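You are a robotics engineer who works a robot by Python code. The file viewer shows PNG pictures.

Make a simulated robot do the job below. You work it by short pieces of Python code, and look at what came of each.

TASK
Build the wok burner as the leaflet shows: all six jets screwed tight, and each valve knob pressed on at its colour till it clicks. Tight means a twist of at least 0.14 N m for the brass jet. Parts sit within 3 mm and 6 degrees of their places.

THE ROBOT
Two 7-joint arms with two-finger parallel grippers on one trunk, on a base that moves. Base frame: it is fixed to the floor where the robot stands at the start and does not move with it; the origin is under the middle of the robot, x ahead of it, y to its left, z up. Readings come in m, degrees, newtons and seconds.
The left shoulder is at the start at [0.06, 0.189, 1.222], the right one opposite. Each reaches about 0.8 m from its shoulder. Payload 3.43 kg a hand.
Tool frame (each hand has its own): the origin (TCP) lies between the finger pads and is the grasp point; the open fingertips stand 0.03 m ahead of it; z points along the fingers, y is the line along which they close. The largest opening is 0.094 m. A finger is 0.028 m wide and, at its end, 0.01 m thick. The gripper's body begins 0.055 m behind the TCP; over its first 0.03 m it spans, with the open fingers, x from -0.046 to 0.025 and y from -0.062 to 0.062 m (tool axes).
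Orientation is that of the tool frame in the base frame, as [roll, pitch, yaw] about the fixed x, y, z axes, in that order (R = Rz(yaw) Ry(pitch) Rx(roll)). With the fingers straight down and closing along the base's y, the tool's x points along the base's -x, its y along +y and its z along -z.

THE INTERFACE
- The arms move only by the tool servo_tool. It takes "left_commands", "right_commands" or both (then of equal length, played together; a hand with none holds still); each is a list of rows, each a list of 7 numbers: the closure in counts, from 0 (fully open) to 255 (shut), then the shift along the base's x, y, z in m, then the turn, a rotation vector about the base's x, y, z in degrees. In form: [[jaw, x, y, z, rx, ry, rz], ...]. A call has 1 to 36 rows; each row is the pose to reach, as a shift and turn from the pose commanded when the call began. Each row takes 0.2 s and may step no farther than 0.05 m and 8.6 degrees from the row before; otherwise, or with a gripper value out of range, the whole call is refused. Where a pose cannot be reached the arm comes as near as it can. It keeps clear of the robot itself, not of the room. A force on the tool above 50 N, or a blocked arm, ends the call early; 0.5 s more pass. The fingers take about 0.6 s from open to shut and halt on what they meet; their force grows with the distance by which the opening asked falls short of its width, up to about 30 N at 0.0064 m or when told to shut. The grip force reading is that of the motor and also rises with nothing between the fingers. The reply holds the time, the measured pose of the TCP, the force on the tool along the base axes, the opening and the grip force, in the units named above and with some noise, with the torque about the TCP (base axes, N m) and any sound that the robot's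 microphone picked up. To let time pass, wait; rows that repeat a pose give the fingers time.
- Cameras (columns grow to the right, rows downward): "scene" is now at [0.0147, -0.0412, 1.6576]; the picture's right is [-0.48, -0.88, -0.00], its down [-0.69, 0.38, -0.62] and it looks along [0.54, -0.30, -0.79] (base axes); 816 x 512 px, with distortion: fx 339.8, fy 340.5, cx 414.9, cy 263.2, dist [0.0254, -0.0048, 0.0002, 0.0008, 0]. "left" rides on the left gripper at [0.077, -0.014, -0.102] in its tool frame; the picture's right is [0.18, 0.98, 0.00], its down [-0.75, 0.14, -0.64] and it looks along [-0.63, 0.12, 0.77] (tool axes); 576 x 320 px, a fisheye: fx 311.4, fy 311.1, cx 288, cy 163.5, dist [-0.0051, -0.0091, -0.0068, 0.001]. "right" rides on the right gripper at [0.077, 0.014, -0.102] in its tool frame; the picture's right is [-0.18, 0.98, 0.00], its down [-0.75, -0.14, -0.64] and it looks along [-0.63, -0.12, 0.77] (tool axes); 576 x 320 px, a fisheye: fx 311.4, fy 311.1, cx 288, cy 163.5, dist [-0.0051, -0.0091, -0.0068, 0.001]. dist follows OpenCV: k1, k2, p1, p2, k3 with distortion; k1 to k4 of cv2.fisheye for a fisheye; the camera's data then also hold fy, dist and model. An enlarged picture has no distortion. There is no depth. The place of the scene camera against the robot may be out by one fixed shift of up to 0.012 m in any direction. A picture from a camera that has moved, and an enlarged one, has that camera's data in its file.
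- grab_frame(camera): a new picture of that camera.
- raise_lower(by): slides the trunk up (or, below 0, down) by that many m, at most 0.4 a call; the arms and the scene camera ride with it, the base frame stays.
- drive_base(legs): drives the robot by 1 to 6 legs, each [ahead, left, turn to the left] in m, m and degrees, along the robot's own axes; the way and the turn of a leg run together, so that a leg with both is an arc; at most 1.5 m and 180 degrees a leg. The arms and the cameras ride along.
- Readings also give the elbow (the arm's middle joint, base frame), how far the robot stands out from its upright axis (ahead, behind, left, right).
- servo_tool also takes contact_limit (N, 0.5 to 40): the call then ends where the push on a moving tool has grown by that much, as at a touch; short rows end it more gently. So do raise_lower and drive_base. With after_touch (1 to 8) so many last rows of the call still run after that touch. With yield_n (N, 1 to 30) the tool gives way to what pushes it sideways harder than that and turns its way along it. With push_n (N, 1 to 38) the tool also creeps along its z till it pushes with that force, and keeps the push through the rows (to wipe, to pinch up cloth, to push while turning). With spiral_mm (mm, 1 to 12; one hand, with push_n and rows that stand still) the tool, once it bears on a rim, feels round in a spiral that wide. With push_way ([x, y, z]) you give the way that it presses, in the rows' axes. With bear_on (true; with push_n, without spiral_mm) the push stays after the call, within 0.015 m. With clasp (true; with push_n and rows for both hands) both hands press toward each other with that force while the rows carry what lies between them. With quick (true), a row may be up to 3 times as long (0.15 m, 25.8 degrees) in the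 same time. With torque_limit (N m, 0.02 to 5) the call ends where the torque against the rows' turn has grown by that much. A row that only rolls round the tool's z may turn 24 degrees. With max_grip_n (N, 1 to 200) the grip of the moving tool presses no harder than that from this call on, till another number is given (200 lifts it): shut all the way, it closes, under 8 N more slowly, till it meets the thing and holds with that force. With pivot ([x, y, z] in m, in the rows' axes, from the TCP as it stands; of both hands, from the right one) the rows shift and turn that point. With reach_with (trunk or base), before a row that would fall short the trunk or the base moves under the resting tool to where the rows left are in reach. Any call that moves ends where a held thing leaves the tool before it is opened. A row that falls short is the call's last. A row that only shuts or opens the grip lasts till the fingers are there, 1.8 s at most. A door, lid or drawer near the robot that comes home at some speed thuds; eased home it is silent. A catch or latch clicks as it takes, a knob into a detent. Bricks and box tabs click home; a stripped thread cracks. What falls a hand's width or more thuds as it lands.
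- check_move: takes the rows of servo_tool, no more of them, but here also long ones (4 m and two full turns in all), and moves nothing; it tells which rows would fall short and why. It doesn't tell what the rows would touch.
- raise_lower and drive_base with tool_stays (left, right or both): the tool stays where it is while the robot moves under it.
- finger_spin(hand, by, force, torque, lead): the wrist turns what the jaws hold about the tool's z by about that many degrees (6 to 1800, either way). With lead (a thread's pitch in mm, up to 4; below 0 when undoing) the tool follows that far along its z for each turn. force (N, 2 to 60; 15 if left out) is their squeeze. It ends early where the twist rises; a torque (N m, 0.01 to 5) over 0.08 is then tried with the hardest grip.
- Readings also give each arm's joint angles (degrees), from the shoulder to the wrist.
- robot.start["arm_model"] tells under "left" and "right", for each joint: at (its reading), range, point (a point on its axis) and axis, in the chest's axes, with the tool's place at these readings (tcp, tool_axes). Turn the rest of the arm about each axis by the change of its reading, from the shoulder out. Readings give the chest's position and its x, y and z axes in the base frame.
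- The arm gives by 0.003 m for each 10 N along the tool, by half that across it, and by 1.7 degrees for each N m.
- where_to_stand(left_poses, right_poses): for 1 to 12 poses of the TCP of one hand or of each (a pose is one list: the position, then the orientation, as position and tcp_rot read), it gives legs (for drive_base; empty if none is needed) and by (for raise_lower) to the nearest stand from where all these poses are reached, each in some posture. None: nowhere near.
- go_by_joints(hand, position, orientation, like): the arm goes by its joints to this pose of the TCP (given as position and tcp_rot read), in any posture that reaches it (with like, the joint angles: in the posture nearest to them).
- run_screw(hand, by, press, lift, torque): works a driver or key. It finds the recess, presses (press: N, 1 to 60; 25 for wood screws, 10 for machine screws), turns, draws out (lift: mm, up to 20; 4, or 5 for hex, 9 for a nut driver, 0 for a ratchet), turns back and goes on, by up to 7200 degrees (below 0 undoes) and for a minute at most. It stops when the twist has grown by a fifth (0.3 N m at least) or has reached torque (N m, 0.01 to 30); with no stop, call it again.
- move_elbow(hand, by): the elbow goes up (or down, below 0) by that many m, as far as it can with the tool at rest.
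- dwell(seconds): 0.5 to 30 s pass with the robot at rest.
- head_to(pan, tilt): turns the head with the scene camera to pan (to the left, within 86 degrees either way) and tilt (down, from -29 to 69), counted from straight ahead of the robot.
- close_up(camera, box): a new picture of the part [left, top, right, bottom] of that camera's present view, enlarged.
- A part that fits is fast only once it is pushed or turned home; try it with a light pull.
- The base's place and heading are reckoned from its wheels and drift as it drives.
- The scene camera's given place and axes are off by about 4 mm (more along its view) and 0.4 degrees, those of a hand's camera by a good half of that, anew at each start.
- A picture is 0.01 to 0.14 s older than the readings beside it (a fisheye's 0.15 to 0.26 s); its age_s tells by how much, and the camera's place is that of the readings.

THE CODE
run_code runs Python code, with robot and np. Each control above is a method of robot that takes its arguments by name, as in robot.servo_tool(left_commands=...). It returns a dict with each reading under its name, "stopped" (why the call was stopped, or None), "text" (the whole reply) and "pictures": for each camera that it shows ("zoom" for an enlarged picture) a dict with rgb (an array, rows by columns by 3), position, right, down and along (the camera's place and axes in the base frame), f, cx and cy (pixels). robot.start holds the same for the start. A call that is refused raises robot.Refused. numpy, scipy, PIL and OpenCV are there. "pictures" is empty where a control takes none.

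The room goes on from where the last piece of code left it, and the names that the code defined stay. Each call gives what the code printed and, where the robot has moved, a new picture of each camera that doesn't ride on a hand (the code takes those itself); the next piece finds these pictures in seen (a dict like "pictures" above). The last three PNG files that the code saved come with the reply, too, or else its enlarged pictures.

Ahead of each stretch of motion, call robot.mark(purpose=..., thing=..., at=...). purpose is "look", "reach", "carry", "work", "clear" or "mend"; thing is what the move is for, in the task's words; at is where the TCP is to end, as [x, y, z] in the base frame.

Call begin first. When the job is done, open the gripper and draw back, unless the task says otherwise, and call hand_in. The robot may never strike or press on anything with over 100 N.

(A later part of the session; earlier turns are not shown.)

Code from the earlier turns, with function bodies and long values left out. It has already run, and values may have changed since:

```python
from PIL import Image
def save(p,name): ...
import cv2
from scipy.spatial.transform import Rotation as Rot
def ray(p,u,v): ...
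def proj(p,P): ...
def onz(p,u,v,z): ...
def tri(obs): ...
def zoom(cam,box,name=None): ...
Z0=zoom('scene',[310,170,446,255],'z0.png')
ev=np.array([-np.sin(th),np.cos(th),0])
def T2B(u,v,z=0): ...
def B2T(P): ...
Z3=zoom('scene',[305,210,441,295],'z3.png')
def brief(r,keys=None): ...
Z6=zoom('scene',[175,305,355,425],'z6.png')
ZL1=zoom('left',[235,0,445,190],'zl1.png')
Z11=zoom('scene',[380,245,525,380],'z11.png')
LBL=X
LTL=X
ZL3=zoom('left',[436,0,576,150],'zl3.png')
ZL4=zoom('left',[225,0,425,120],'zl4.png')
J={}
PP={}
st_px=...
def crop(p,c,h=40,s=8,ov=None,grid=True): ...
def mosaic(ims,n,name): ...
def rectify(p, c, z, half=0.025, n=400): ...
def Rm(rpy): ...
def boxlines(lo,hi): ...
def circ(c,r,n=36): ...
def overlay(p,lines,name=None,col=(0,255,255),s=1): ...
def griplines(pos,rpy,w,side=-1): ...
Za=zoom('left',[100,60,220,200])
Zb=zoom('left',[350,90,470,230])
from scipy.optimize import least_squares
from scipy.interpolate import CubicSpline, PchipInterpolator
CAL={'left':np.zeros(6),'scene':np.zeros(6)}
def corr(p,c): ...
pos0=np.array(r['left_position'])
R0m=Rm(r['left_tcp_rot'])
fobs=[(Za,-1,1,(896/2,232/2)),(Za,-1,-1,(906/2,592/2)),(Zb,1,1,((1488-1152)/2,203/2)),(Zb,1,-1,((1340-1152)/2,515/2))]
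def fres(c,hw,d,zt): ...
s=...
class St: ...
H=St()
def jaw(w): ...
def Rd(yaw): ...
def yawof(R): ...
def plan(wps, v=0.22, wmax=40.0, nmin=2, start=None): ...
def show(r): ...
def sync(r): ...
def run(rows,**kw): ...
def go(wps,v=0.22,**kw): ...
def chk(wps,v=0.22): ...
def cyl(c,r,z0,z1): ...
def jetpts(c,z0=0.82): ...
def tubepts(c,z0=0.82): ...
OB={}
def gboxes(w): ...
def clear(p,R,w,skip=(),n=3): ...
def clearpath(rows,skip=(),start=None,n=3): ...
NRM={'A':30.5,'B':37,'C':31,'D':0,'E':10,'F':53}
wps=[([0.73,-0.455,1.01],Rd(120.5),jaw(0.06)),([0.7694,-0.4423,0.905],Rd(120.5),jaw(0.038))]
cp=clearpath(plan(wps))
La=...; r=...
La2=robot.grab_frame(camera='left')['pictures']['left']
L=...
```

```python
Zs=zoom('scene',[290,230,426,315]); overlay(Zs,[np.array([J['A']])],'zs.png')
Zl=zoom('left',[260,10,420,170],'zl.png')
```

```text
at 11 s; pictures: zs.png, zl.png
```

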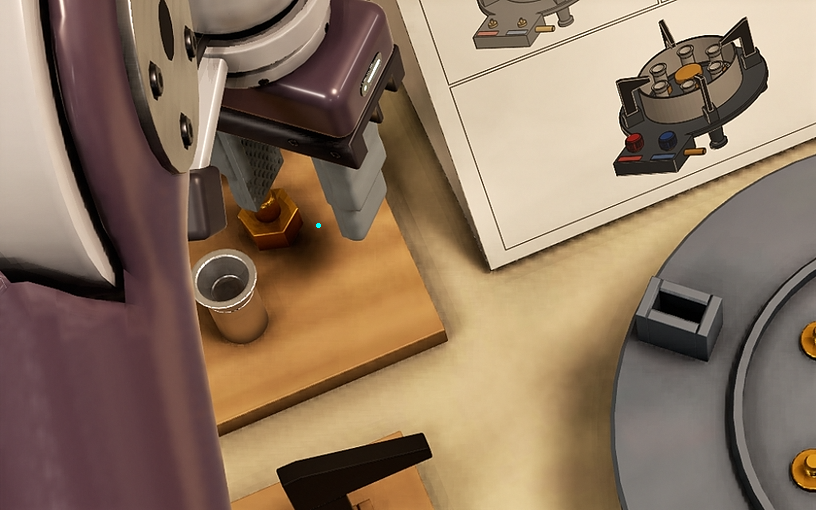

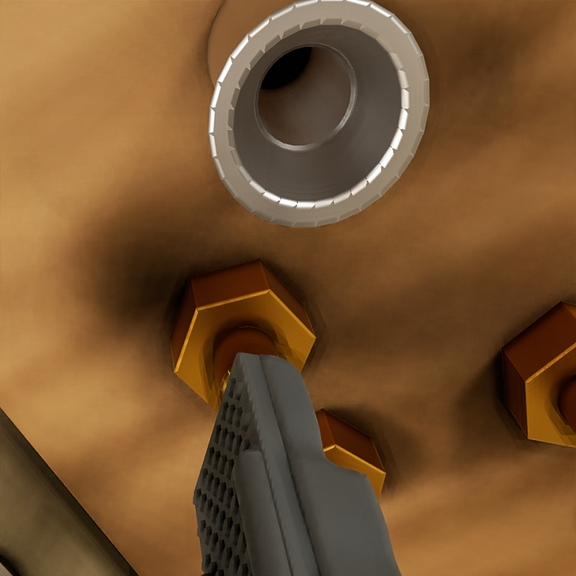

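```python
def hexpts(c,z,n,R=0.01386):
    a=np.radians(n+30+60*np.arange(7)); return np.stack([c[0]+R*np.cos(a),c[1]+R*np.sin(a),np.full(7,z)],1)
def jetlines(c,n,z0=0.82,h=0.016,R=0.01386,ht=0.031):
    a=hexpts(c,z0+h,n,R); b=hexpts(c,z0,n,R)
    return [a,b,circ([c[0],c[1],z0+ht],0.004),np.array([[c[0],c[1],z0+ht]])]
Zlc=corr(Zl,CAL['left'])
top=[(175,371),(196,309),(270,290),(316,338)]
for z in (0.832,0.836,0.84):
    Q=np.array([onz(Zlc,*uv,z) for uv in top]); print(z,(Q[0]+Q[3])/2,np.linalg.norm(Q[0]-Q[3]),np.linalg.norm(np.diff(Q,axis=0),axis=1),np.degrees(np.arctan2(*(Q[3]-Q[0])[[1,0]])))
crop(Zs,(268,220),40,8).save('c.png')
```

```text
0.832 [ 0.802  -0.4329  0.832 ] 0.029109963843094316 [0.0142 0.0147 0.0147] 55.58489231430861
0.836 [ 0.8001 -0.4317  0.836 ] 0.028450136320107393 [0.0139 0.0144 0.0144] 55.58489231430874
0.84 [ 0.7981 -0.4306  0.84  ] 0.02779030879712064 [0.0136 0.0141 0.014 ] 55.58489231430856
at 11 s; pictures: c.png
```

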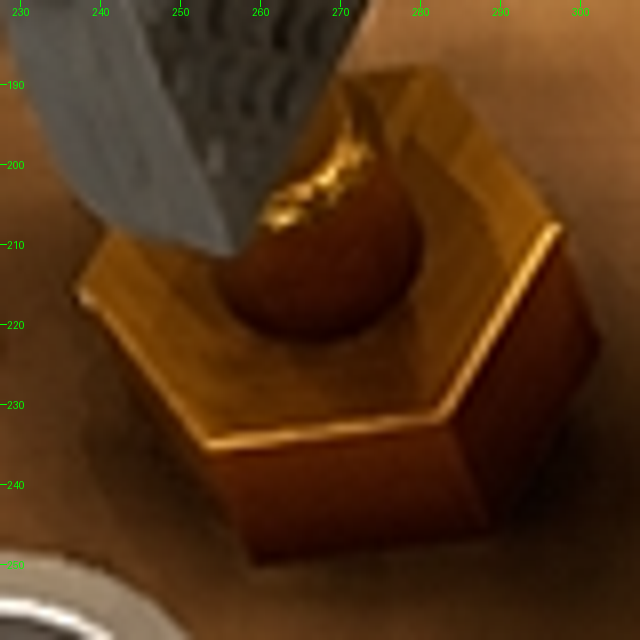

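```python
Zl2=zoom('left',[400,0,576,150],'zl2.png'); Zl3=zoom('left',[400,110,576,230],'zl3.png')
J['A']=np.array([0.8001,-0.4317,0.851]); NRM['A']=25.6; OB['jetA']=jetpts(J['A'])
J['B']=np.array([0.838,-0.443,0.851]);OB['jetB']=jetpts(J['B'])
for k in 'AB':
    for yaw in (NRM[k]+30)%60+np.array([0,60,120,180]):
        print(k,yaw,clear([J[k][0],J[k][1],0.853],Rd(yaw),0.034,skip=('jet'+k,),n=3))
```

```text
A 55.6 [(np.float64(0.0), 'jetB', 'f+'), (np.float64(3.0), 't1', 'F-'), (np.float64(28.3), 'leaflet', 'wrist')]
A 115.6 [(np.float64(0.0), 'jetB', 'f+'), (np.float64(22.4), 't1', 'F-'), (np.float64(25.7), 'jetD', 'F+')]
A 175.6 [(np.float64(8.7), 't1', 'F+'), (np.float64(12.3), 'jetB', 'f-'), (np.float64(27.9), 'jetD', 'f+')]
A 235.6 [(np.float64(0.0), 'jetB', 'f-'), (np.float64(0.0), 'leaflet', 'cam'), (np.float64(3.0), 't1', 'F+')]
B 7 [(np.float64(8.5), 'jetA', 'f-'), (np.float64(9.8), 'jetD', 'f-'), (np.float64(26.0), 'leaflet', 'wrist')]
B 67 [(np.float64(0.0), 'jetA', 'f-'), (np.float64(28.0), 'jetD', 'f-'), (np.float64(34.0), 'leaflet', 'wrist')]
B 127 [(np.float64(4.0), 'jetA', 'f-'), (np.float64(10.2), 'jetD', 'f+'), (np.float64(22.1), 'leaflet', 'wrist')]
B 187 [(np.float64(8.5), 'jetA', 'f+'), (np.float64(9.8), 'jetD', 'f+'), (np.float64(25.0), 'leaflet', 'cam')]
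at 11 s; pictures: zl2.png, zl3.png
```

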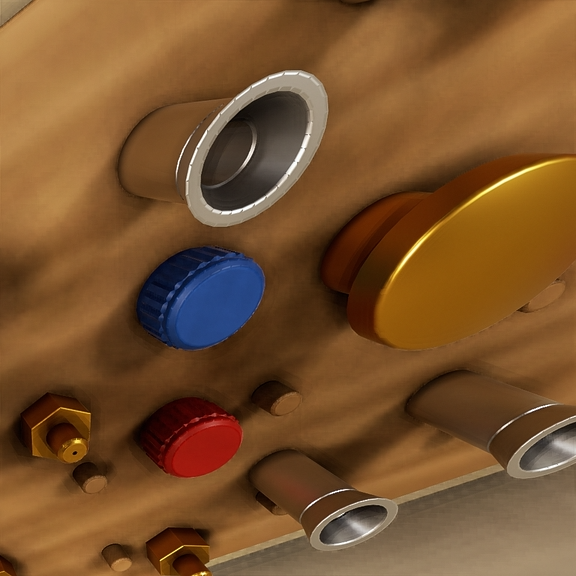

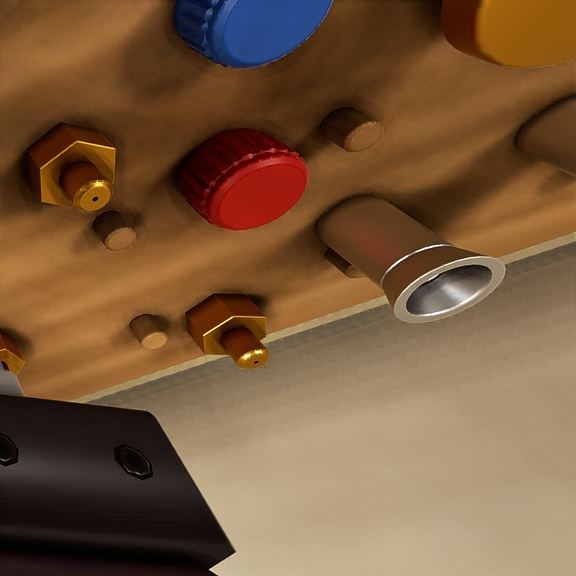

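```python
Zl3c=corr(Zl3,CAL['left']);Zl2c=corr(Zl2,CAL['left'])
for i,(p,uv) in enumerate([(Zl3c,(120,238)),(Zl3c,(154,339)),(Zl3c,(363,136))]):
    X=onz(p,*uv,0.83); OB['peg%d'%i]=cyl(X,0.005,0.82,0.83); print(X)
for i,uv in enumerate([(194,213),(182,142)]):
    X=onz(Z0,*uv,0.83); OB['peg%d'%(i+3)]=cyl(X,0.005,0.82,0.83); print(X)
wps=[([0.8001,-0.4317,0.893],Rd(175.6),jaw(0.035))]
cp=clearpath(plan(wps)); print(cp)
if cp[0][0]>6:
    robot.mark(purpose='reach',thing='first jet',at=[0.8001,-0.4317,0.853])
    r=go(wps)
    Lb=robot.grab_frame(camera='left')['pictures']['left']; save(Lb,'lb.png')
    Zm=zoom('left',[228,40,348,160],'zm.png')
```

```text
[ 0.904  -0.3962  0.83  ]
[ 0.9711 -0.4158  0.83  ]
[ 0.9268 -0.3185  0.83  ]
[ 0.9421 -0.2526  0.83  ]
[ 1.006  -0.2695  0.83  ]
[(10.1, 't1', 'f+', 6), (16.8, 'jetA', 'f+', 6), (23.2, 'leaflet', 'body', 5)]
t 13.4 stopped: None | pos [0.8015, -0.4309, 0.8939] rot [180.0, 0.1, 175.8] F [0.1, 0.0, -0.3] T [0.01, 0.02, 0.01] w 0.0351 gf 0.0
   > left joints allow a turn about the tool's z of: [190.0, -140.0]
at 13 s; pictures: scene, lb.png, zm.png
```

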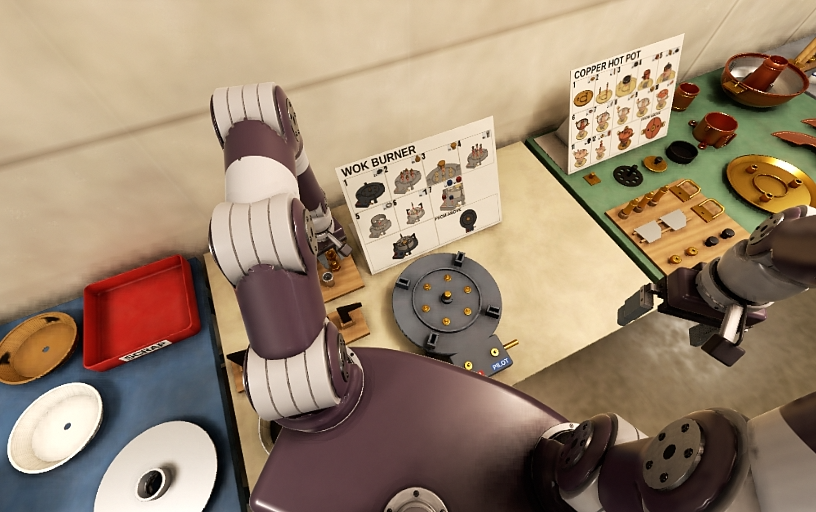

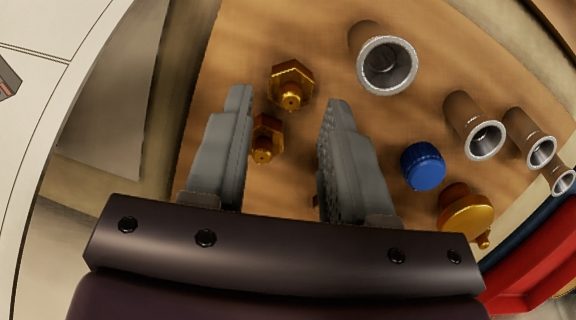

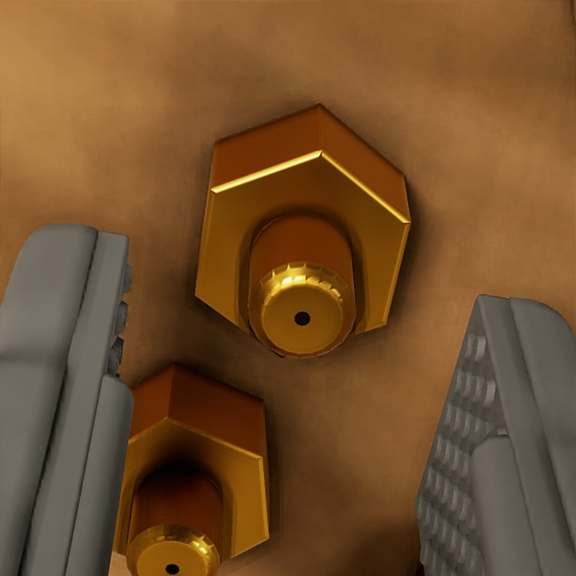

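```python
def darkdot(p,uv,rad=5):
    g=cv2.GaussianBlur(p['rgb'].astype(np.float32).sum(2),(0,0),0.8)
    u,v=int(round(uv[0])),int(round(uv[1])); W=g[max(0,v-rad):v+rad+1,max(0,u-rad):u+rad+1]
    iy,ix=np.unravel_index(W.argmin(),W.shape); lo=W.min(); hi=np.median(W)
    m=(W<lo+0.5*(hi-lo)).astype(np.uint8); n,lab=cv2.connectedComponents(m); m=lab==lab[iy,ix]
    w=(lo+0.5*(hi-lo)-W)*m; yy,xx=np.mgrid[:W.shape[0],:W.shape[1]]
    return (max(0,u-rad)+(w*xx).sum()/w.sum(), max(0,v-rad)+(w*yy).sum()/w.sum())
# observations: (cam, picture, key, kind, uv, sigma px)
OBS=[]
def addhex(cam,p,k,kind,pts,s=1.2):
    for uv in pts: OBS.append((cam,p,k,kind,uv,s))
addhex('left',Zm,'A','top',[(211,192),(322,152),(410,221),(386,325),(195,295)],1.5)
addhex('left',Zm,'A','bot',[(215,143),(320,102),(404,176)],2)
addhex('left',Zm,'B','top',[(167,418),(263,456),(269,537)],1.5)
addhex('left',Zm,'B','bot',[(173,363),(264,400)],2)
addhex('left',Zl,'A','top',[(175,371),(196,309),(270,290),(316,338)])
addhex('left',Zl,'A','bot',[(189,279),(260,259)],2)
addhex('left',Zl,'B','top',[(385,473)],2); addhex('left',Zl,'B','bot',[(323,409)],2)
addhex('scene',Zs,'A','top',[(237.5,216),(253,235),(283,231.5),(297.5,207.5),(281,187.5)],0.7)
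addhex('scene',Zs,'A','bot',[(259,250),(289,245),(302.5,222)],0.8)
for p,k,uv,rad in [(Zm,'A',(302,318),14),(Zm,'B',(172,569),10),(Zl3,'D',(95,198),6),(Zl3,'E',(256,362),4),(ZL3,'B',(141,404),3),(ZL3,'D',(206,378),3),(ZL3,'E',(250,451),3),(ZL3,'C',(145,468),3),(ZL3,'F',(458,281),3)]:
    q=darkdot(p,uv,rad); print(k,q); OBS.append(('left',p,k,'tip',q,0.7))
stn=['s0','s1','s2','s3','s4','s5']
for k,(a,b) in zip(stn,st_px):
    OBS.append(('scene',Z11,k,'stud',a,1.0)); OBS.append(('left',ZL4,k,'stud',b,1.0))
X0={'cl':CAL['left'].copy(),'cs':np.zeros(6),'shape':np.array([0.01386,0.82,0.016,0.031]),'pad':np.array([0.01365,0.0005,0.0296]),
    'bur':np.array([0.5135,-0.5752,0.882,0.059,np.radians(133.7)])}
for k in J: X0[k]=np.array([J[k][0],J[k][1],np.radians(NRM[k])])
def studxy(b,i): a=b[4]+np.radians(60)*i; return np.array([b[0]+b[3]*np.cos(a),b[1]+b[3]*np.sin(a),b[2]])
PSIG={'cl':[0.002]*3+[0.003]*3,'cs':[0.008]*3+[0.006]*3}
def model(X,k,kind):
    R,zb,h,ht=X['shape']
    if kind=='stud': return studxy(X['bur'],int(k[1]))[None]
    if kind=='tip': return np.array([[X[k][0],X[k][1],zb+ht]])
    if kind=='top': return hexpts(X[k],zb+h,np.degrees(X[k][2]),R)[:6]
    if kind=='bot': return hexpts(X[k],zb,np.degrees(X[k][2]),R)[:6]
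    return EXTRA[kind](X,k)
EXTRA={}
def BA(X0,verbose=True):
    keys=list(X0); sz=[len(X0[k]) for k in keys]; off=np.r_[0,np.cumsum(sz)]
    pics={}
    for o in OBS: pics.setdefault(id(o[1]),o[1])
    poses={}
    for i,p in pics.items(): poses.setdefault(tuple(np.round(np.array(p['position'])/0.002).astype(int)),len(poses))
    pid={i:poses[tuple(np.round(np.array(p['position'])/0.002).astype(int))] for i,p in pics.items()}
    x0=np.r_[np.concatenate([X0[k] for k in keys]),np.zeros(6*len(poses))]
    un=lambda x:{k:x[off[i]:off[i+1]] for i,k in enumerate(keys)}
    def res(x):
        X=un(x); e=[]; cache={}; dp=x[off[-1]:].reshape(-1,6)
        for cam,p,k,kind,uv,s in OBS:
            if id(p) not in cache: cache[id(p)]=corr(p,X['cl' if cam=='left' else 'cs']+dp[pid[id(p)]])
            d=proj(cache[id(p)],model(X,k,kind))-np.array(uv); e+=list(d[np.argmin((d**2).sum(1))]/s)
        pad=X['pad']
        return np.r_[e,np.array(fres(X['cl'],*pad))/1.5,X['cl']/PSIG['cl'],X['cs']/PSIG['cs'],(pad-[0.0135,0.0005,0.0297])/[0.001,0.0005,0.001],(dp/([0.00015]*3+[0.0006]*3)).ravel(),(x[:off[-1]]-x0[:off[-1]])/0.1]
    s=least_squares(res,x0,x_scale=0.001,loss='soft_l1',f_scale=2.0); X=un(s.x)
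    sd=un(np.sqrt(np.diag(np.linalg.pinv(s.jac.T@s.jac))))
    if verbose:
        for k in keys: print(k,X[k]*1000 if k in('cl','cs','shape','pad') else X[k],'+-',sd[k]*1000)
        e=s.fun[:2*len(OBS)].reshape(-1,2); print('rms',np.sqrt((e**2).mean()),[(OBS[i][2],OBS[i][3],e[i].round(1)) for i in range(len(OBS)) if np.abs(e[i]).max()>2.5])
    return X
X1=BA(X0)
```

```text
A (np.float64(301.8764391424982), np.float64(318.15039185408534))
B (np.float64(171.92482231593468), np.float64(568.8830129709406))
D (np.float64(94.84503414203664), np.float64(198.55635117365787))
E (np.float64(255.83119769793169), np.float64(361.7361266929695))
B (np.float64(141.22797960473343), np.float64(405.91171707640643))
D (np.float64(206.6956530479669), np.float64(380.23524197311184))
E (np.float64(247.3019375959529), np.float64(448.0))
C (np.float64(142.90834067153938), np.float64(465.4019175803057))
F (np.float64(456.3230927589321), np.float64(283.45740901601096))
cl [ 0.9009 -1.8127 -0.2373 -0.8219  5.2115  6.0122] +- [0.3019 0.7034 1.0278 2.3068 1.6334 2.043 ]
cs [-1.0306 -0.1853 -0.0165  0.4693 -1.4128 -0.3315] +- [4.1634 4.1347 2.7068 4.6281 4.5547 3.2214]
shape [ 13.2908 834.2568  13.2374  27.0803] +- [0.0984 1.3182 0.2601 0.3267]
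pad [13.6305  0.4371 29.4772] +- [0.2451 0.3066 0.921 ]
bur [ 0.5136 -0.5709  0.8902  0.0579  2.3308] +- [1.0409 0.7254 3.6997 0.469  3.4872]
A [ 0.795  -0.4285  0.4626] +- [0.3729 0.2351 5.1222]
B [ 0.8314 -0.4405  0.6881] +- [0.6007 0.2857 9.5103]
C [ 0.9021 -0.4674  0.5411] +- [  1.4891   0.8011 100.    ]
D [ 0.8516 -0.391  -0.    ] +- [  0.756   0.381 100.   ]
E [ 0.9716 -0.3894  0.1745] +- [  1.5816   0.5739 100.    ]
F [ 0.9181 -0.2288  0.925 ] +- [  1.5621   0.7975 100.    ]
rms 1.066836786607844 [('E', 'tip', array([5.9, 7. ]))]
at 13 s; pictures: none, as the robot has not moved
```

```python
Zm2=zoom('left',[335,5,455,125],'zm2.png')
Zm3=zoom('left',[390,80,576,260],'zm3.png')
Zs2=zoom('scene',[290,230,426,315],'zs2.png')
```

```text
at 13 s; pictures: zm2.png, zm3.png, zs2.png
```

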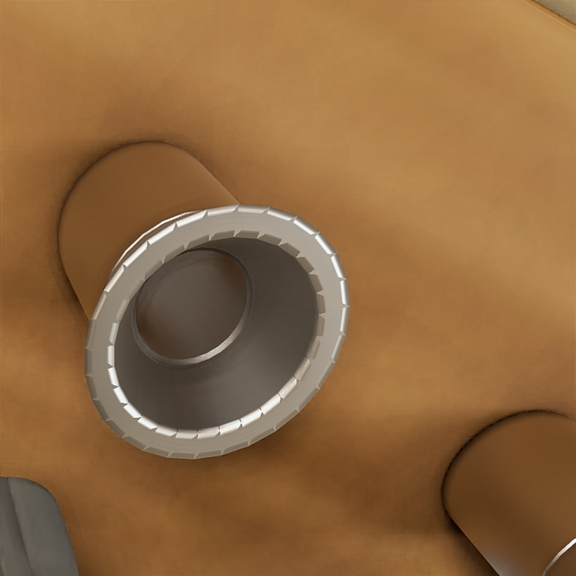

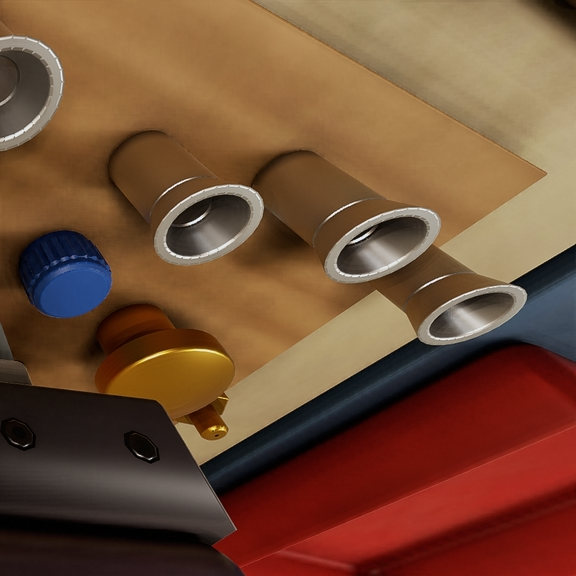

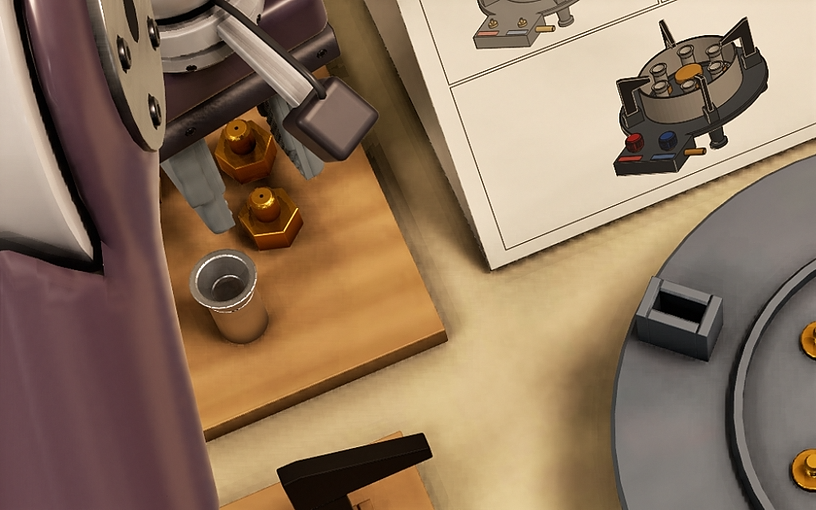

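```python
def sample(p,P):
    uv=proj(p,P.reshape(-1,3)).astype(np.float32).reshape(P.shape[0],P.shape[1],2)
    ok=(uv[...,0]>0)&(uv[...,1]>0)&(uv[...,0]<p['rgb'].shape[1]-1)&(uv[...,1]<p['rgb'].shape[0]-1)
    return cv2.remap(p['rgb'].astype(np.float32),uv[...,0],uv[...,1],cv2.INTER_LINEAR),ok
from scipy.ndimage import gaussian_filter1d
f_gray=lambda I:-(I.max(-1)-I.min(-1))/(I.max(-1)+10)     # high inside grey things
def fitcirc(p,uv0,z,R,fn,span=0.003,it=3,angs=None,fixR=False):
    c=onz(p,*uv0,z)
    for i in range(it):
        a=np.radians(np.arange(0,360,5) if angs is None else np.array(angs)); rr=R+np.linspace(-span,span,61)
        P=np.stack([c[0]+np.cos(a)[:,None]*rr,c[1]+np.sin(a)[:,None]*rr,np.full((len(a),61),z)],-1)
        I,ok=sample(p,P); g=-gaussian_filter1d(fn(I),2,axis=1,order=1); k=g.argmax(1); st=g.max(1)
        good=ok.all(1)&(st>0.3*np.median(st))&(k>0)&(k<60)
        Q=P[np.arange(len(a)),k][good]
        s=least_squares(lambda x:np.r_[np.linalg.norm(Q[:,:2]-x[:2],axis=1)-x[2],(x[2]-R)*(100 if fixR else 0)],[c[0],c[1],R],loss='cauchy',f_scale=0.0002,x_scale=0.001)
        c=np.array([s.x[0],s.x[1],z]); R=s.x[2]; span=max(span*0.6,0.001)
    return c,R,float(np.median(np.abs(s.fun))),int(good.sum())
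OBS=[o for o in OBS if not (o[1] is ZL3 and o[2] in('E','C'))]
OBS+=[('left',ZL3,'E','tip',(250.5,453),1.2),('left',ZL3,'C','tip',(145.5,469.5),1.2)]
tub=[('left',Zm2,'t1',(217,332)),('left',Zl,'t1',(319,112)),('left',ZL3,'t1',(181,317)),('scene',Zs2,'t1',(224,280)),
('left',Zm3,'t2',(208,224)),('left',Zl2,'t2',(256,148)),('left',ZL3,'t2',(297,271)),
('left',Zm3,'t3',(382,245)),('left',ZL3,'t3',(390,206)),('left',Zm3,'t4',(471,315)),('left',ZL3,'t4',(499,162)),
('left',Zl3,'t5',(449,289)),('left',Zl2,'t5',(354,524)),('left',ZL3,'t5',(327,412)),('left',ZL3,'t6',(413,372))]
X0=dict(X1)
for cam,p,k,uv in tub:
    pc=corr(p,X1['cl' if cam=='left' else 'cs'])
    c,R,e,n=fitcirc(pc,uv,0.875,0.015,f_gray); print(k,c,round(R*1000,2),round(e*1000,2),n,proj(pc,c)[0])
    OBS.append((cam,p,k,'tube',tuple(proj(pc,c)[0]),0.8)); X0[k]=c[:2]
X0['tubez']=np.array([0.875]); EXTRA['tube']=lambda X,k:np.array([[X[k][0],X[k][1],X['tubez'][0]]])
EXTRA['bc']=lambda X,k:np.array([[X[k][0],X[k][1],X['shape'][1]]])
X0['bfr']=np.array([0.70,-0.456]);X0['bfl']=np.array([0.79,-0.165])
OBS+=[('scene',Zs2,'bfr','bc',(445.5,329),1.2),('left',La2,'bfr','bc',(186.5,28.5),0.7),('left',ZL3,'bfr','bc',(40,312),1.2),('left',Zm3,'bfl','bc',(548,173),1.2),('left',ZL3,'bfl','bc',(500,61),1.5)]
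for p,k,uv,cam in [(Zs2,'A',(263,196),'scene'),(Zs2,'B',(238,128),'scene'),(Zm3,'F',(215,433),'left')]:
    q=darkdot(p,uv,3); print(q); OBS.append((cam,p,k,'tip',q,0.7))
X1=BA(X0)
```

```text
t1 [ 0.7645 -0.3909  0.875 ] 14.26 0.05 72 [214.4897 340.7925]
t1 [ 0.7637 -0.3903  0.875 ] 14.44 0.03 61 [317.6205 118.9405]
t1 [ 0.7635 -0.3906  0.875 ] 14.68 0.2 72 [180.1875 318.9734]
t1 [ 0.764  -0.3901  0.875 ] 14.34 0.08 72 [222.569  278.9568]
t2 [ 0.795  -0.3195  0.875 ] 14.46 0.09 72 [206.9516 226.8343]
t2 [ 0.7946 -0.3182  0.875 ] 14.53 0.05 72 [253.0797 155.0059]
t2 [ 0.7946 -0.3187  0.875 ] 14.81 0.14 72 [295.9743 271.8719]
t3 [ 0.7965 -0.2634  0.875 ] 14.52 0.17 72 [380.0321 246.9966]
t3 [ 0.796  -0.2624  0.875 ] 14.75 0.17 70 [389.6432 206.941 ]
t4 [ 0.8205 -0.2092  0.875 ] 14.77 0.12 72 [469.6337 316.458 ]
t4 [ 0.8189 -0.2089  0.875 ] 13.88 0.21 71 [496.6777 161.71  ]
t5 [ 0.9593 -0.3336  0.875 ] 14.77 0.17 67 [447.4543 290.6171]
t5 [ 0.9591 -0.3337  0.875 ] 14.87 0.2 66 [352.1219 525.0197]
t5 [ 0.9561 -0.3342  0.875 ] 14.07 0.22 70 [326.82   411.3975]
t6 [ 0.9676 -0.2749  0.875 ] 14.94 0.33 60 [412.7611 371.2413]
(np.float64(260.9881028508249), np.float64(195.56824994860946))
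(np.float64(235.96670178113976), np.float64(127.6641235107535))
(np.float64(216.0865437913545), np.float64(435.250630378463))
cl [ 1.385  -1.7807 -1.138  -0.7321  3.232   4.7669] +- [0.279  0.6686 0.8894 1.7211 1.3982 1.6194]
cs [-1.4036 -0.1414 -0.4463 -0.0519 -0.969   0.1805] +- [3.6185 3.5951 2.4254 3.9927 3.9698 2.8438]
shape [ 13.3872 833.0971  13.5064  27.4505] +- [0.0678 1.139  0.2391 0.2584]
pad [13.7284  0.6827 29.6466] +- [0.2424 0.2709 0.913 ]
bur [ 0.5133 -0.5707  0.8898  0.058   2.3306] +- [0.9427 0.6177 3.471  0.4349 3.2619]
A [ 0.7952 -0.4284  0.4628] +- [0.3171 0.2343 4.9855]
B [ 0.832  -0.4405  0.691 ] +- [0.3984 0.2621 9.3321]
C [ 0.9097 -0.4675  0.5411] +- [  1.9336   1.1051 100.    ]
D [ 0.8523 -0.3906 -0.    ] +- [  0.5323   0.3378 100.    ]
E [ 0.9734 -0.3891  0.1745] +- [  0.9589   0.4937 100.    ]
F [ 0.9178 -0.2284  0.925 ] +- [  0.8161   0.6629 100.    ]
t1 [ 0.7643 -0.39  ] +- [0.289  0.2579]
t2 [ 0.7954 -0.3173] +- [0.4098 0.4051]
t3 [ 0.7967 -0.261 ] +- [0.4994 0.5517]
t4 [ 0.8205 -0.207 ] +- [0.6309 0.6526]
t5 [ 0.9608 -0.333 ] +- [0.9199 0.5035]
t6 [ 0.9691 -0.2736] +- [1.3021 0.7518]
tubez [0.8739] +- [1.0846]
bfr [ 0.7011 -0.4536] +- [0.5401 0.4998]
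bfl [ 0.7845 -0.168 ] +- [0.6844 0.9238]
rms 0.6921758978701296 [('bfr', 'bc', array([3.4, 1.9]))]
at 13 s; pictures: none, as the robot has not moved
```

```python
CAL['left']=X1['cl'].copy(); CAL['scene']=X1['cs'].copy()
Zb1=zoom('scene',[395,265,480,335]) 
print(Zb1['f'],Zb1['rgb'].shape)
Zb1c=corr(Zb1,CAL['scene'])
Image.fromarray(Zb1['rgb']).resize((1632,1020),Image.BICUBIC).save('b1.png')
mosaic([crop(Z6,(290,345),50,8),crop(Z6,(345,215),50,8)],2,'b2.png')
mosaic([crop(ZL1,(310,265),50,8),crop(ZL4,(270,335),50,8)],2,'b3.png')
```

```text
2484.3 (510, 816, 3)
at 13 s; pictures: b1.png, b2.png, b3.png
```

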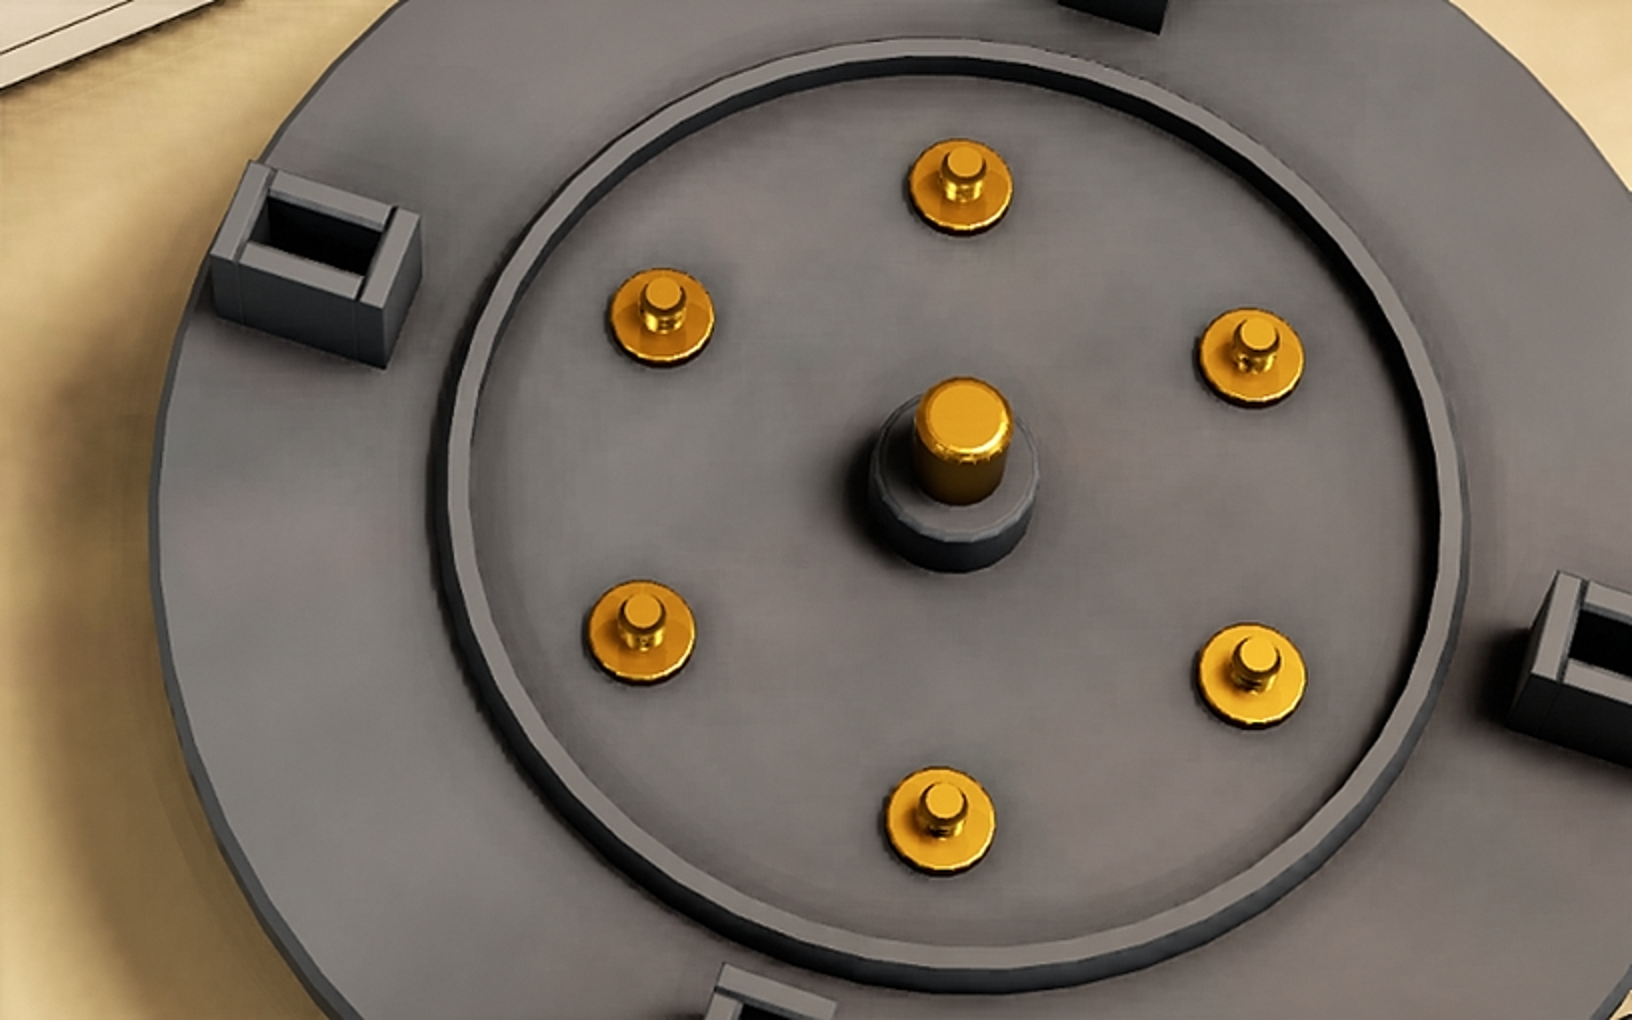

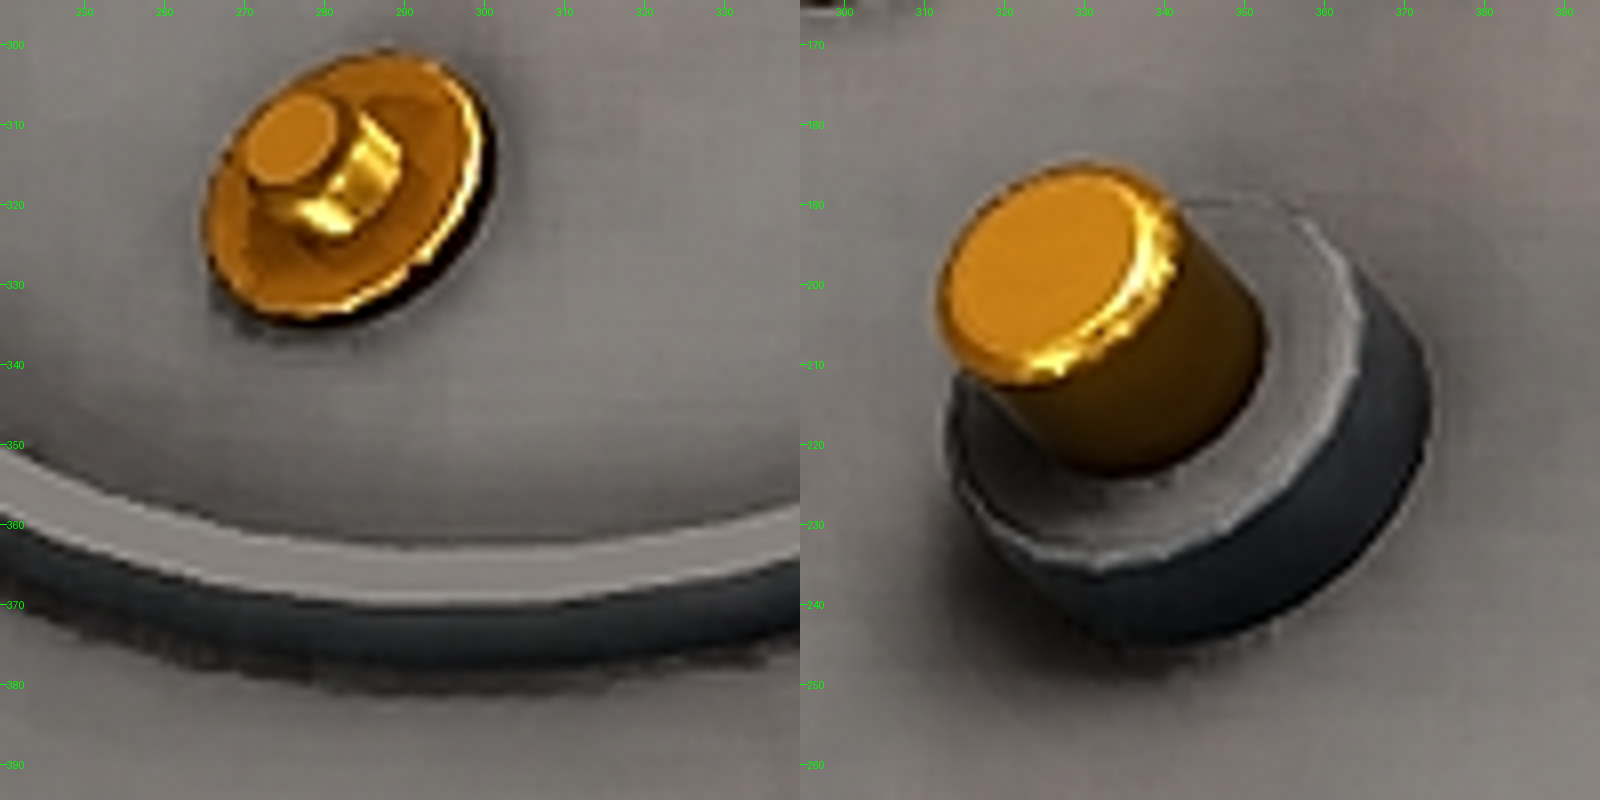

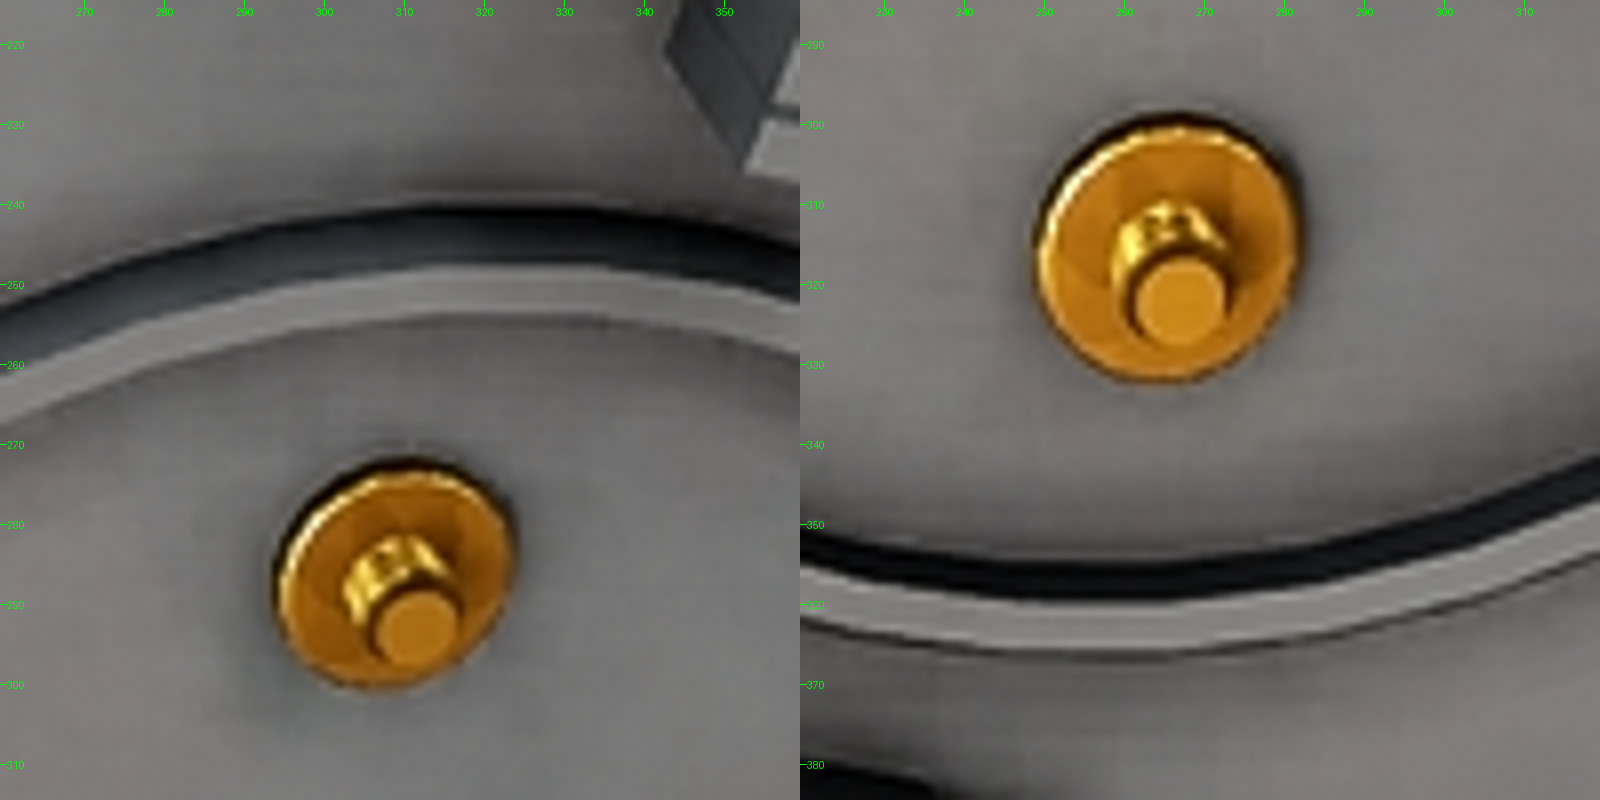

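```python
def height(p,top,bot,zb):
    B=onz(p,*bot,zb); o,rr=ray(p,*top); hd=np.linalg.norm((B-o)[:2]); return (o[2]+rr[2]*hd/np.linalg.norm(rr[:2]))-zb
def wall(p,c,a_top,a_bot,zd):
    # height from radial edges
    rb=np.linalg.norm((onz(p,*a_bot,zd)-c)[:2])
    hs=np.linspace(0,0.02,201); rt=np.array([np.linalg.norm((onz(p,*a_top,zd+h)-c)[:2]) for h in hs]); return rb,hs[np.abs(rt-rb).argmin()]
zd=0.879
ZL1c=corr(ZL1,CAL['left']);ZL4c=corr(ZL4,CAL['left'])
cb=np.array([0.5133,-0.5707,zd])
print('stud h',height(ZL1c,(311.5,293),(308.7,286.7),zd),height(ZL4c,(267,322),(265.2,316.2),zd),height(Z6,(276,311.5),(282.2,317.5),zd),height(Zb1c,(942/2,801/2),(940/2,819/2),zd))
print('rim',wall(ZL1c,cb+[0.003,0,0],(324,247.4),(324,240.2),zd),wall(ZL4c,cb,(258,359.3),(258,354.7),zd),wall(Z6,cb+[0.003,-0.002,0],(292,369.8),(292,377.8),zd),wall(Zb1c,cb,(480,484),(480,497),zd),wall(Zb1c,cb,(470,28),(470,37),zd))
print('washer',height(ZL1c,(310,273.3),(309.4,271.5),zd),height(Z6,(295,324.5),(297,326.5),zd))
print('post top',height(Z6,(326.5,197.5),(347,221),zd),'collar',height(Z6,(338,212.5),(347,221),zd))
d=lambda p,a,b,z:np.linalg.norm(onz(p,*a,z)-onz(p,*b,z))
print('washer d',d(Zb1c,(886/2,410),(995/2,410),0.881),'stud d',d(Zb1c,(919/2,402),(967/2,402),0.889),'post d',d(Zb1c,(915/2,210),(1014/2,210),0.91))
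print('rim out',d(Zb1c,(447/2,250),(1462/2,250),0.887)/2,'in',d(Zb1c,(469/2,250),(1440/2,250),0.887)/2)
print('socket h',height(Zb1c,(384/2,308/2),(386/2,369/2),zd))
```

```text
stud h 0.008947693735432916 0.008561229749346477 0.008516469070417254 0.008037189172592774
rim (np.float64(0.08946866303988879), np.float64(0.011000000000000001)) (np.float64(0.08112973456308921), np.float64(0.0063)) (np.float64(0.08800099341316071), np.float64(0.012)) (np.float64(0.08622179611287023), np.float64(0.012700000000000001)) (np.float64(0.08107019266062314), np.float64(0.006500000000000001))
washer 0.002499402826138253 0.002844437066391592
post top 0.03075707526110738 collar 0.012341604673569706
washer d 0.01764551439667155 stud d 0.007702297441227236 post d 0.016098403259105297
rim out 0.08435871071876005 in 0.08070178132747952
socket h 0.023603379659842938
at 13 s; pictures: none, as the robot has not moved
```

```python
ZB=0.833
def jetpts(c,z0=ZB): return np.vstack([cyl(c,0.0135,z0,z0+0.0135),cyl(c,0.0055,z0,z0+0.028)])
def tubepts(c,z0=ZB): return np.vstack([cyl(c,0.0105,z0,z0+0.041),cyl(c,0.0146,z0+0.036,z0+0.041)])
for k in 'ABCDEF': J[k]=np.array([X1[k][0],X1[k][1],0.8605]); OB['jet'+k]=jetpts(J[k])
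for k in ['t1','t2','t3','t4','t5','t6']: PP[k]=np.r_[X1[k],0.874]; OB[k]=tubepts(PP[k])
for k in ['cap','red','blue','sup1','sup2','sup3','sup4','ring']+['peg%d'%i for i in range(5)]: OB[k]=OB[k]+[-0.002,0,0.011]
sync(H.last)
tgt=np.array([0.7952,-0.4284,0.8675]); Rg=Rd(176.5)
wps=[(tgt+[0.0008,0,0.016],Rg,jaw(0.035)),(tgt,Rg,jaw(0.035))]
rows=plan(wps,v=0.06); print(clearpath(rows))
rows=np.vstack([rows,rows[-1]]); rows[-1,0]=255
robot.mark(purpose='reach',thing='first jet',at=tgt.tolist())
r=run(rows)
Zg=zoom('left',[228,40,348,160],'zg.png')
```

```text
[(4.0, 'jetA', 'f+', 2), (4.8, 't1', 'F+', 2), (11.0, 'jetB', 'f-', 2)]
t 15.1 stopped: None | pos [0.7931, -0.4279, 0.868] rot [179.9, 0.0, 176.2] F [0.5, 0.4, 0.4] T [0.0, 0.02, 0.01] w 0.0257 gf 30.1
   > left joints allow a turn about the tool's z of: [200.0, -140.0]
at 15 s; pictures: scene, zg.png
```

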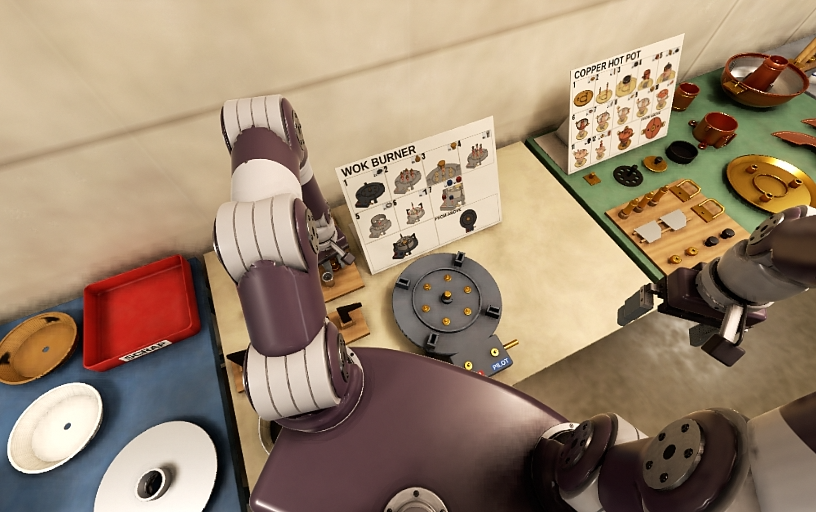

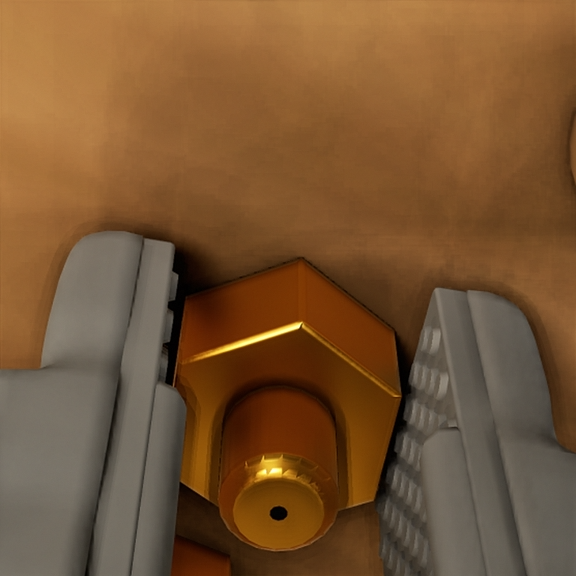

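```python
def fitjet(p,pts,c0,n0,z0,freez=True):
    pc=corr(p,CAL['left']); R,_,h,ht=X1['shape']
    def res(x):
        e=[]
        for kind,uv in pts:
            M={'tip':np.array([[x[0],x[1],x[2]+ht]]),'top':hexpts(x,x[2]+h,np.degrees(x[3]),R)[:6],'bot':hexpts(x,x[2],np.degrees(x[3]),R)[:6]}[kind]
            d=proj(pc,M)-np.array(uv); e+=list(d[np.argmin((d**2).sum(1))]/(0.7 if kind=='tip' else 1.5))
        return np.r_[e,(x[2]-z0)/(0.01 if freez else 0.0001)]
    s=least_squares(res,[c0[0],c0[1],z0,np.radians(n0)],x_scale=0.001); return s.x[:3],np.degrees(s.x[3]),np.abs(s.fun).max()
pts=[('top',(302,323)),('top',(400,396)),('top',(375,498)),('bot',(187,297)),('bot',(301,257)),('bot',(396,328)),('tip',darkdot(Zg,(278,513),14))]
for fz in (True,False):
    c,n,e=fitjet(Zg,pts,J['A'],26.5,ZB,fz); print(c,n,e,'in tool',(c-np.array(r['left_position']))@Rm(r['left_tcp_rot']))
print(H.p)
```

```text
[ 0.794  -0.4279  0.8332] 26.522197505350217 2.2010135906664345 in tool [-0.0009  0.      0.0348]
[ 0.7941 -0.4278  0.833 ] 26.53157432005192 2.197751958637506 in tool [-0.001   0.0001  0.035 ]
[ 0.7952 -0.4284  0.8675]
at 15 s; pictures: none, as the robot has not moved
```

```python
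BC=np.array([0.5133,-0.5707,0.879])
OB['post']=np.vstack([cyl(BC,0.008,0.879,0.912),cyl(BC,0.014,0.879,0.892)])
OB['rim']=np.vstack([cyl(BC,0.0807,0.879,0.8855),cyl(BC,0.0845,0.875,0.8855)])
for i,a in enumerate([28.5,118.5,208.5,298.5]):
    a=np.radians(a); e1=np.array([np.cos(a),np.sin(a),0]); e2=np.array([-np.sin(a),np.cos(a),0])
    OB['sock%d'%i]=np.array([[*(BC+e1*rr+e2*t)[:2],z] for rr in np.linspace(0.097,0.13,8) for t in np.linspace(-0.012,0.012,5) for z in (0.88,0.89,0.899)])
del OB['jetA']
S=studxy(X1['bur'],4); print(S)
Rp=Rd(180)
wps=[(H.p+[0,0,0.035],H.R,255),([0.775,-0.44,0.955],H.R,255),([0.68,-0.50,0.985],Rp,255),([S[0]+0.012,S[1]+0.006,0.965],Rp,255),([S[0]-0.001,S[1],0.937],Rp,255)]
rows=plan(wps); cp=clearpath(rows,n=5); print(len(rows),cp)
if cp[0][0]>4:
    robot.mark(purpose='carry',thing='first jet to its stud',at=[S[0],S[1],0.92])
    r=run(rows)
    Lc=robot.grab_frame(camera='left')['pictures']['left']; save(Lc,'lc.png')
    Zh=zoom('left',[228,20,348,140],'zh.png')
```

```text
[ 0.5697 -0.5571  0.8898]
11 [(10.0, 'jetB', 'f-', 0), (13.4, 't1', 'F+', 0), (22.8, 'rim', 'f+', 10), (26.1, 'sock0', 'f+', 10), (31.4, 'post', 'f-', 10)]
t 18.4 stopped: None | pos [0.5678, -0.5577, 0.9367] rot [-179.9, 0.0, 179.8] F [0.0, 1.0, -0.6] T [0.01, 0.01, -0.04] w 0.0257 gf 30.0
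   > left joints allow a turn about the tool's z of: [240.0, -100.0]
at 18 s; pictures: scene, lc.png, zh.png
```

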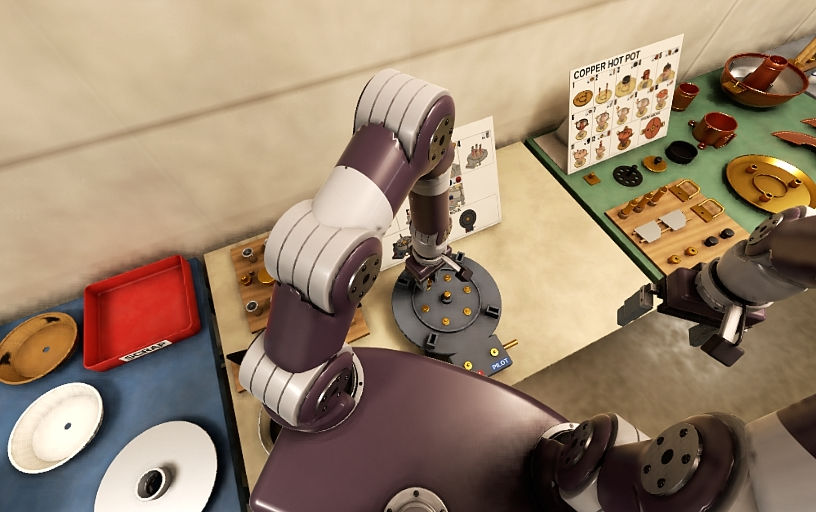

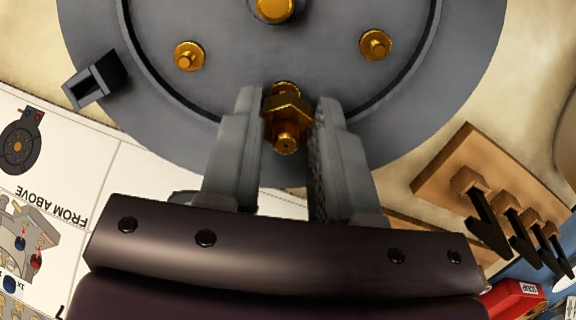

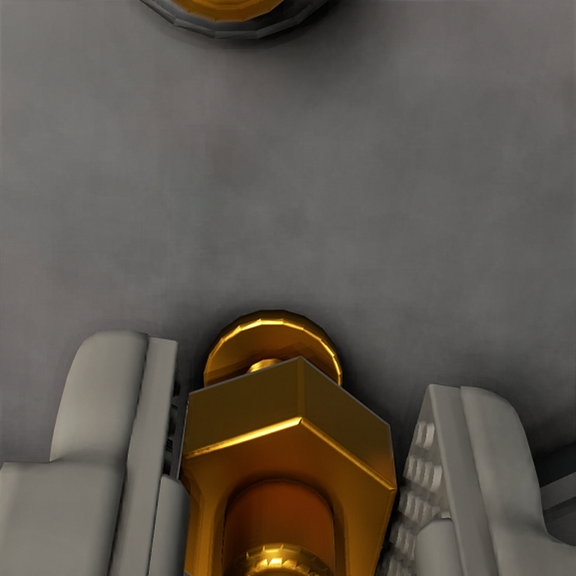

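```python
Zn1=zoom('left',[155,22,225,92]); Zn2=zoom('left',[340,10,410,80])
mosaic([Image.fromarray(Zn1['rgb']),Image.fromarray(Zn2['rgb'])],2,'n.png')
Zs3=zoom('scene',[380,245,516,330],'zs3.png')
Zs4=zoom('scene',[215,225,351,345],'zs4.png')
```

```text
at 18 s; pictures: n.png, zs3.png, zs4.png
```

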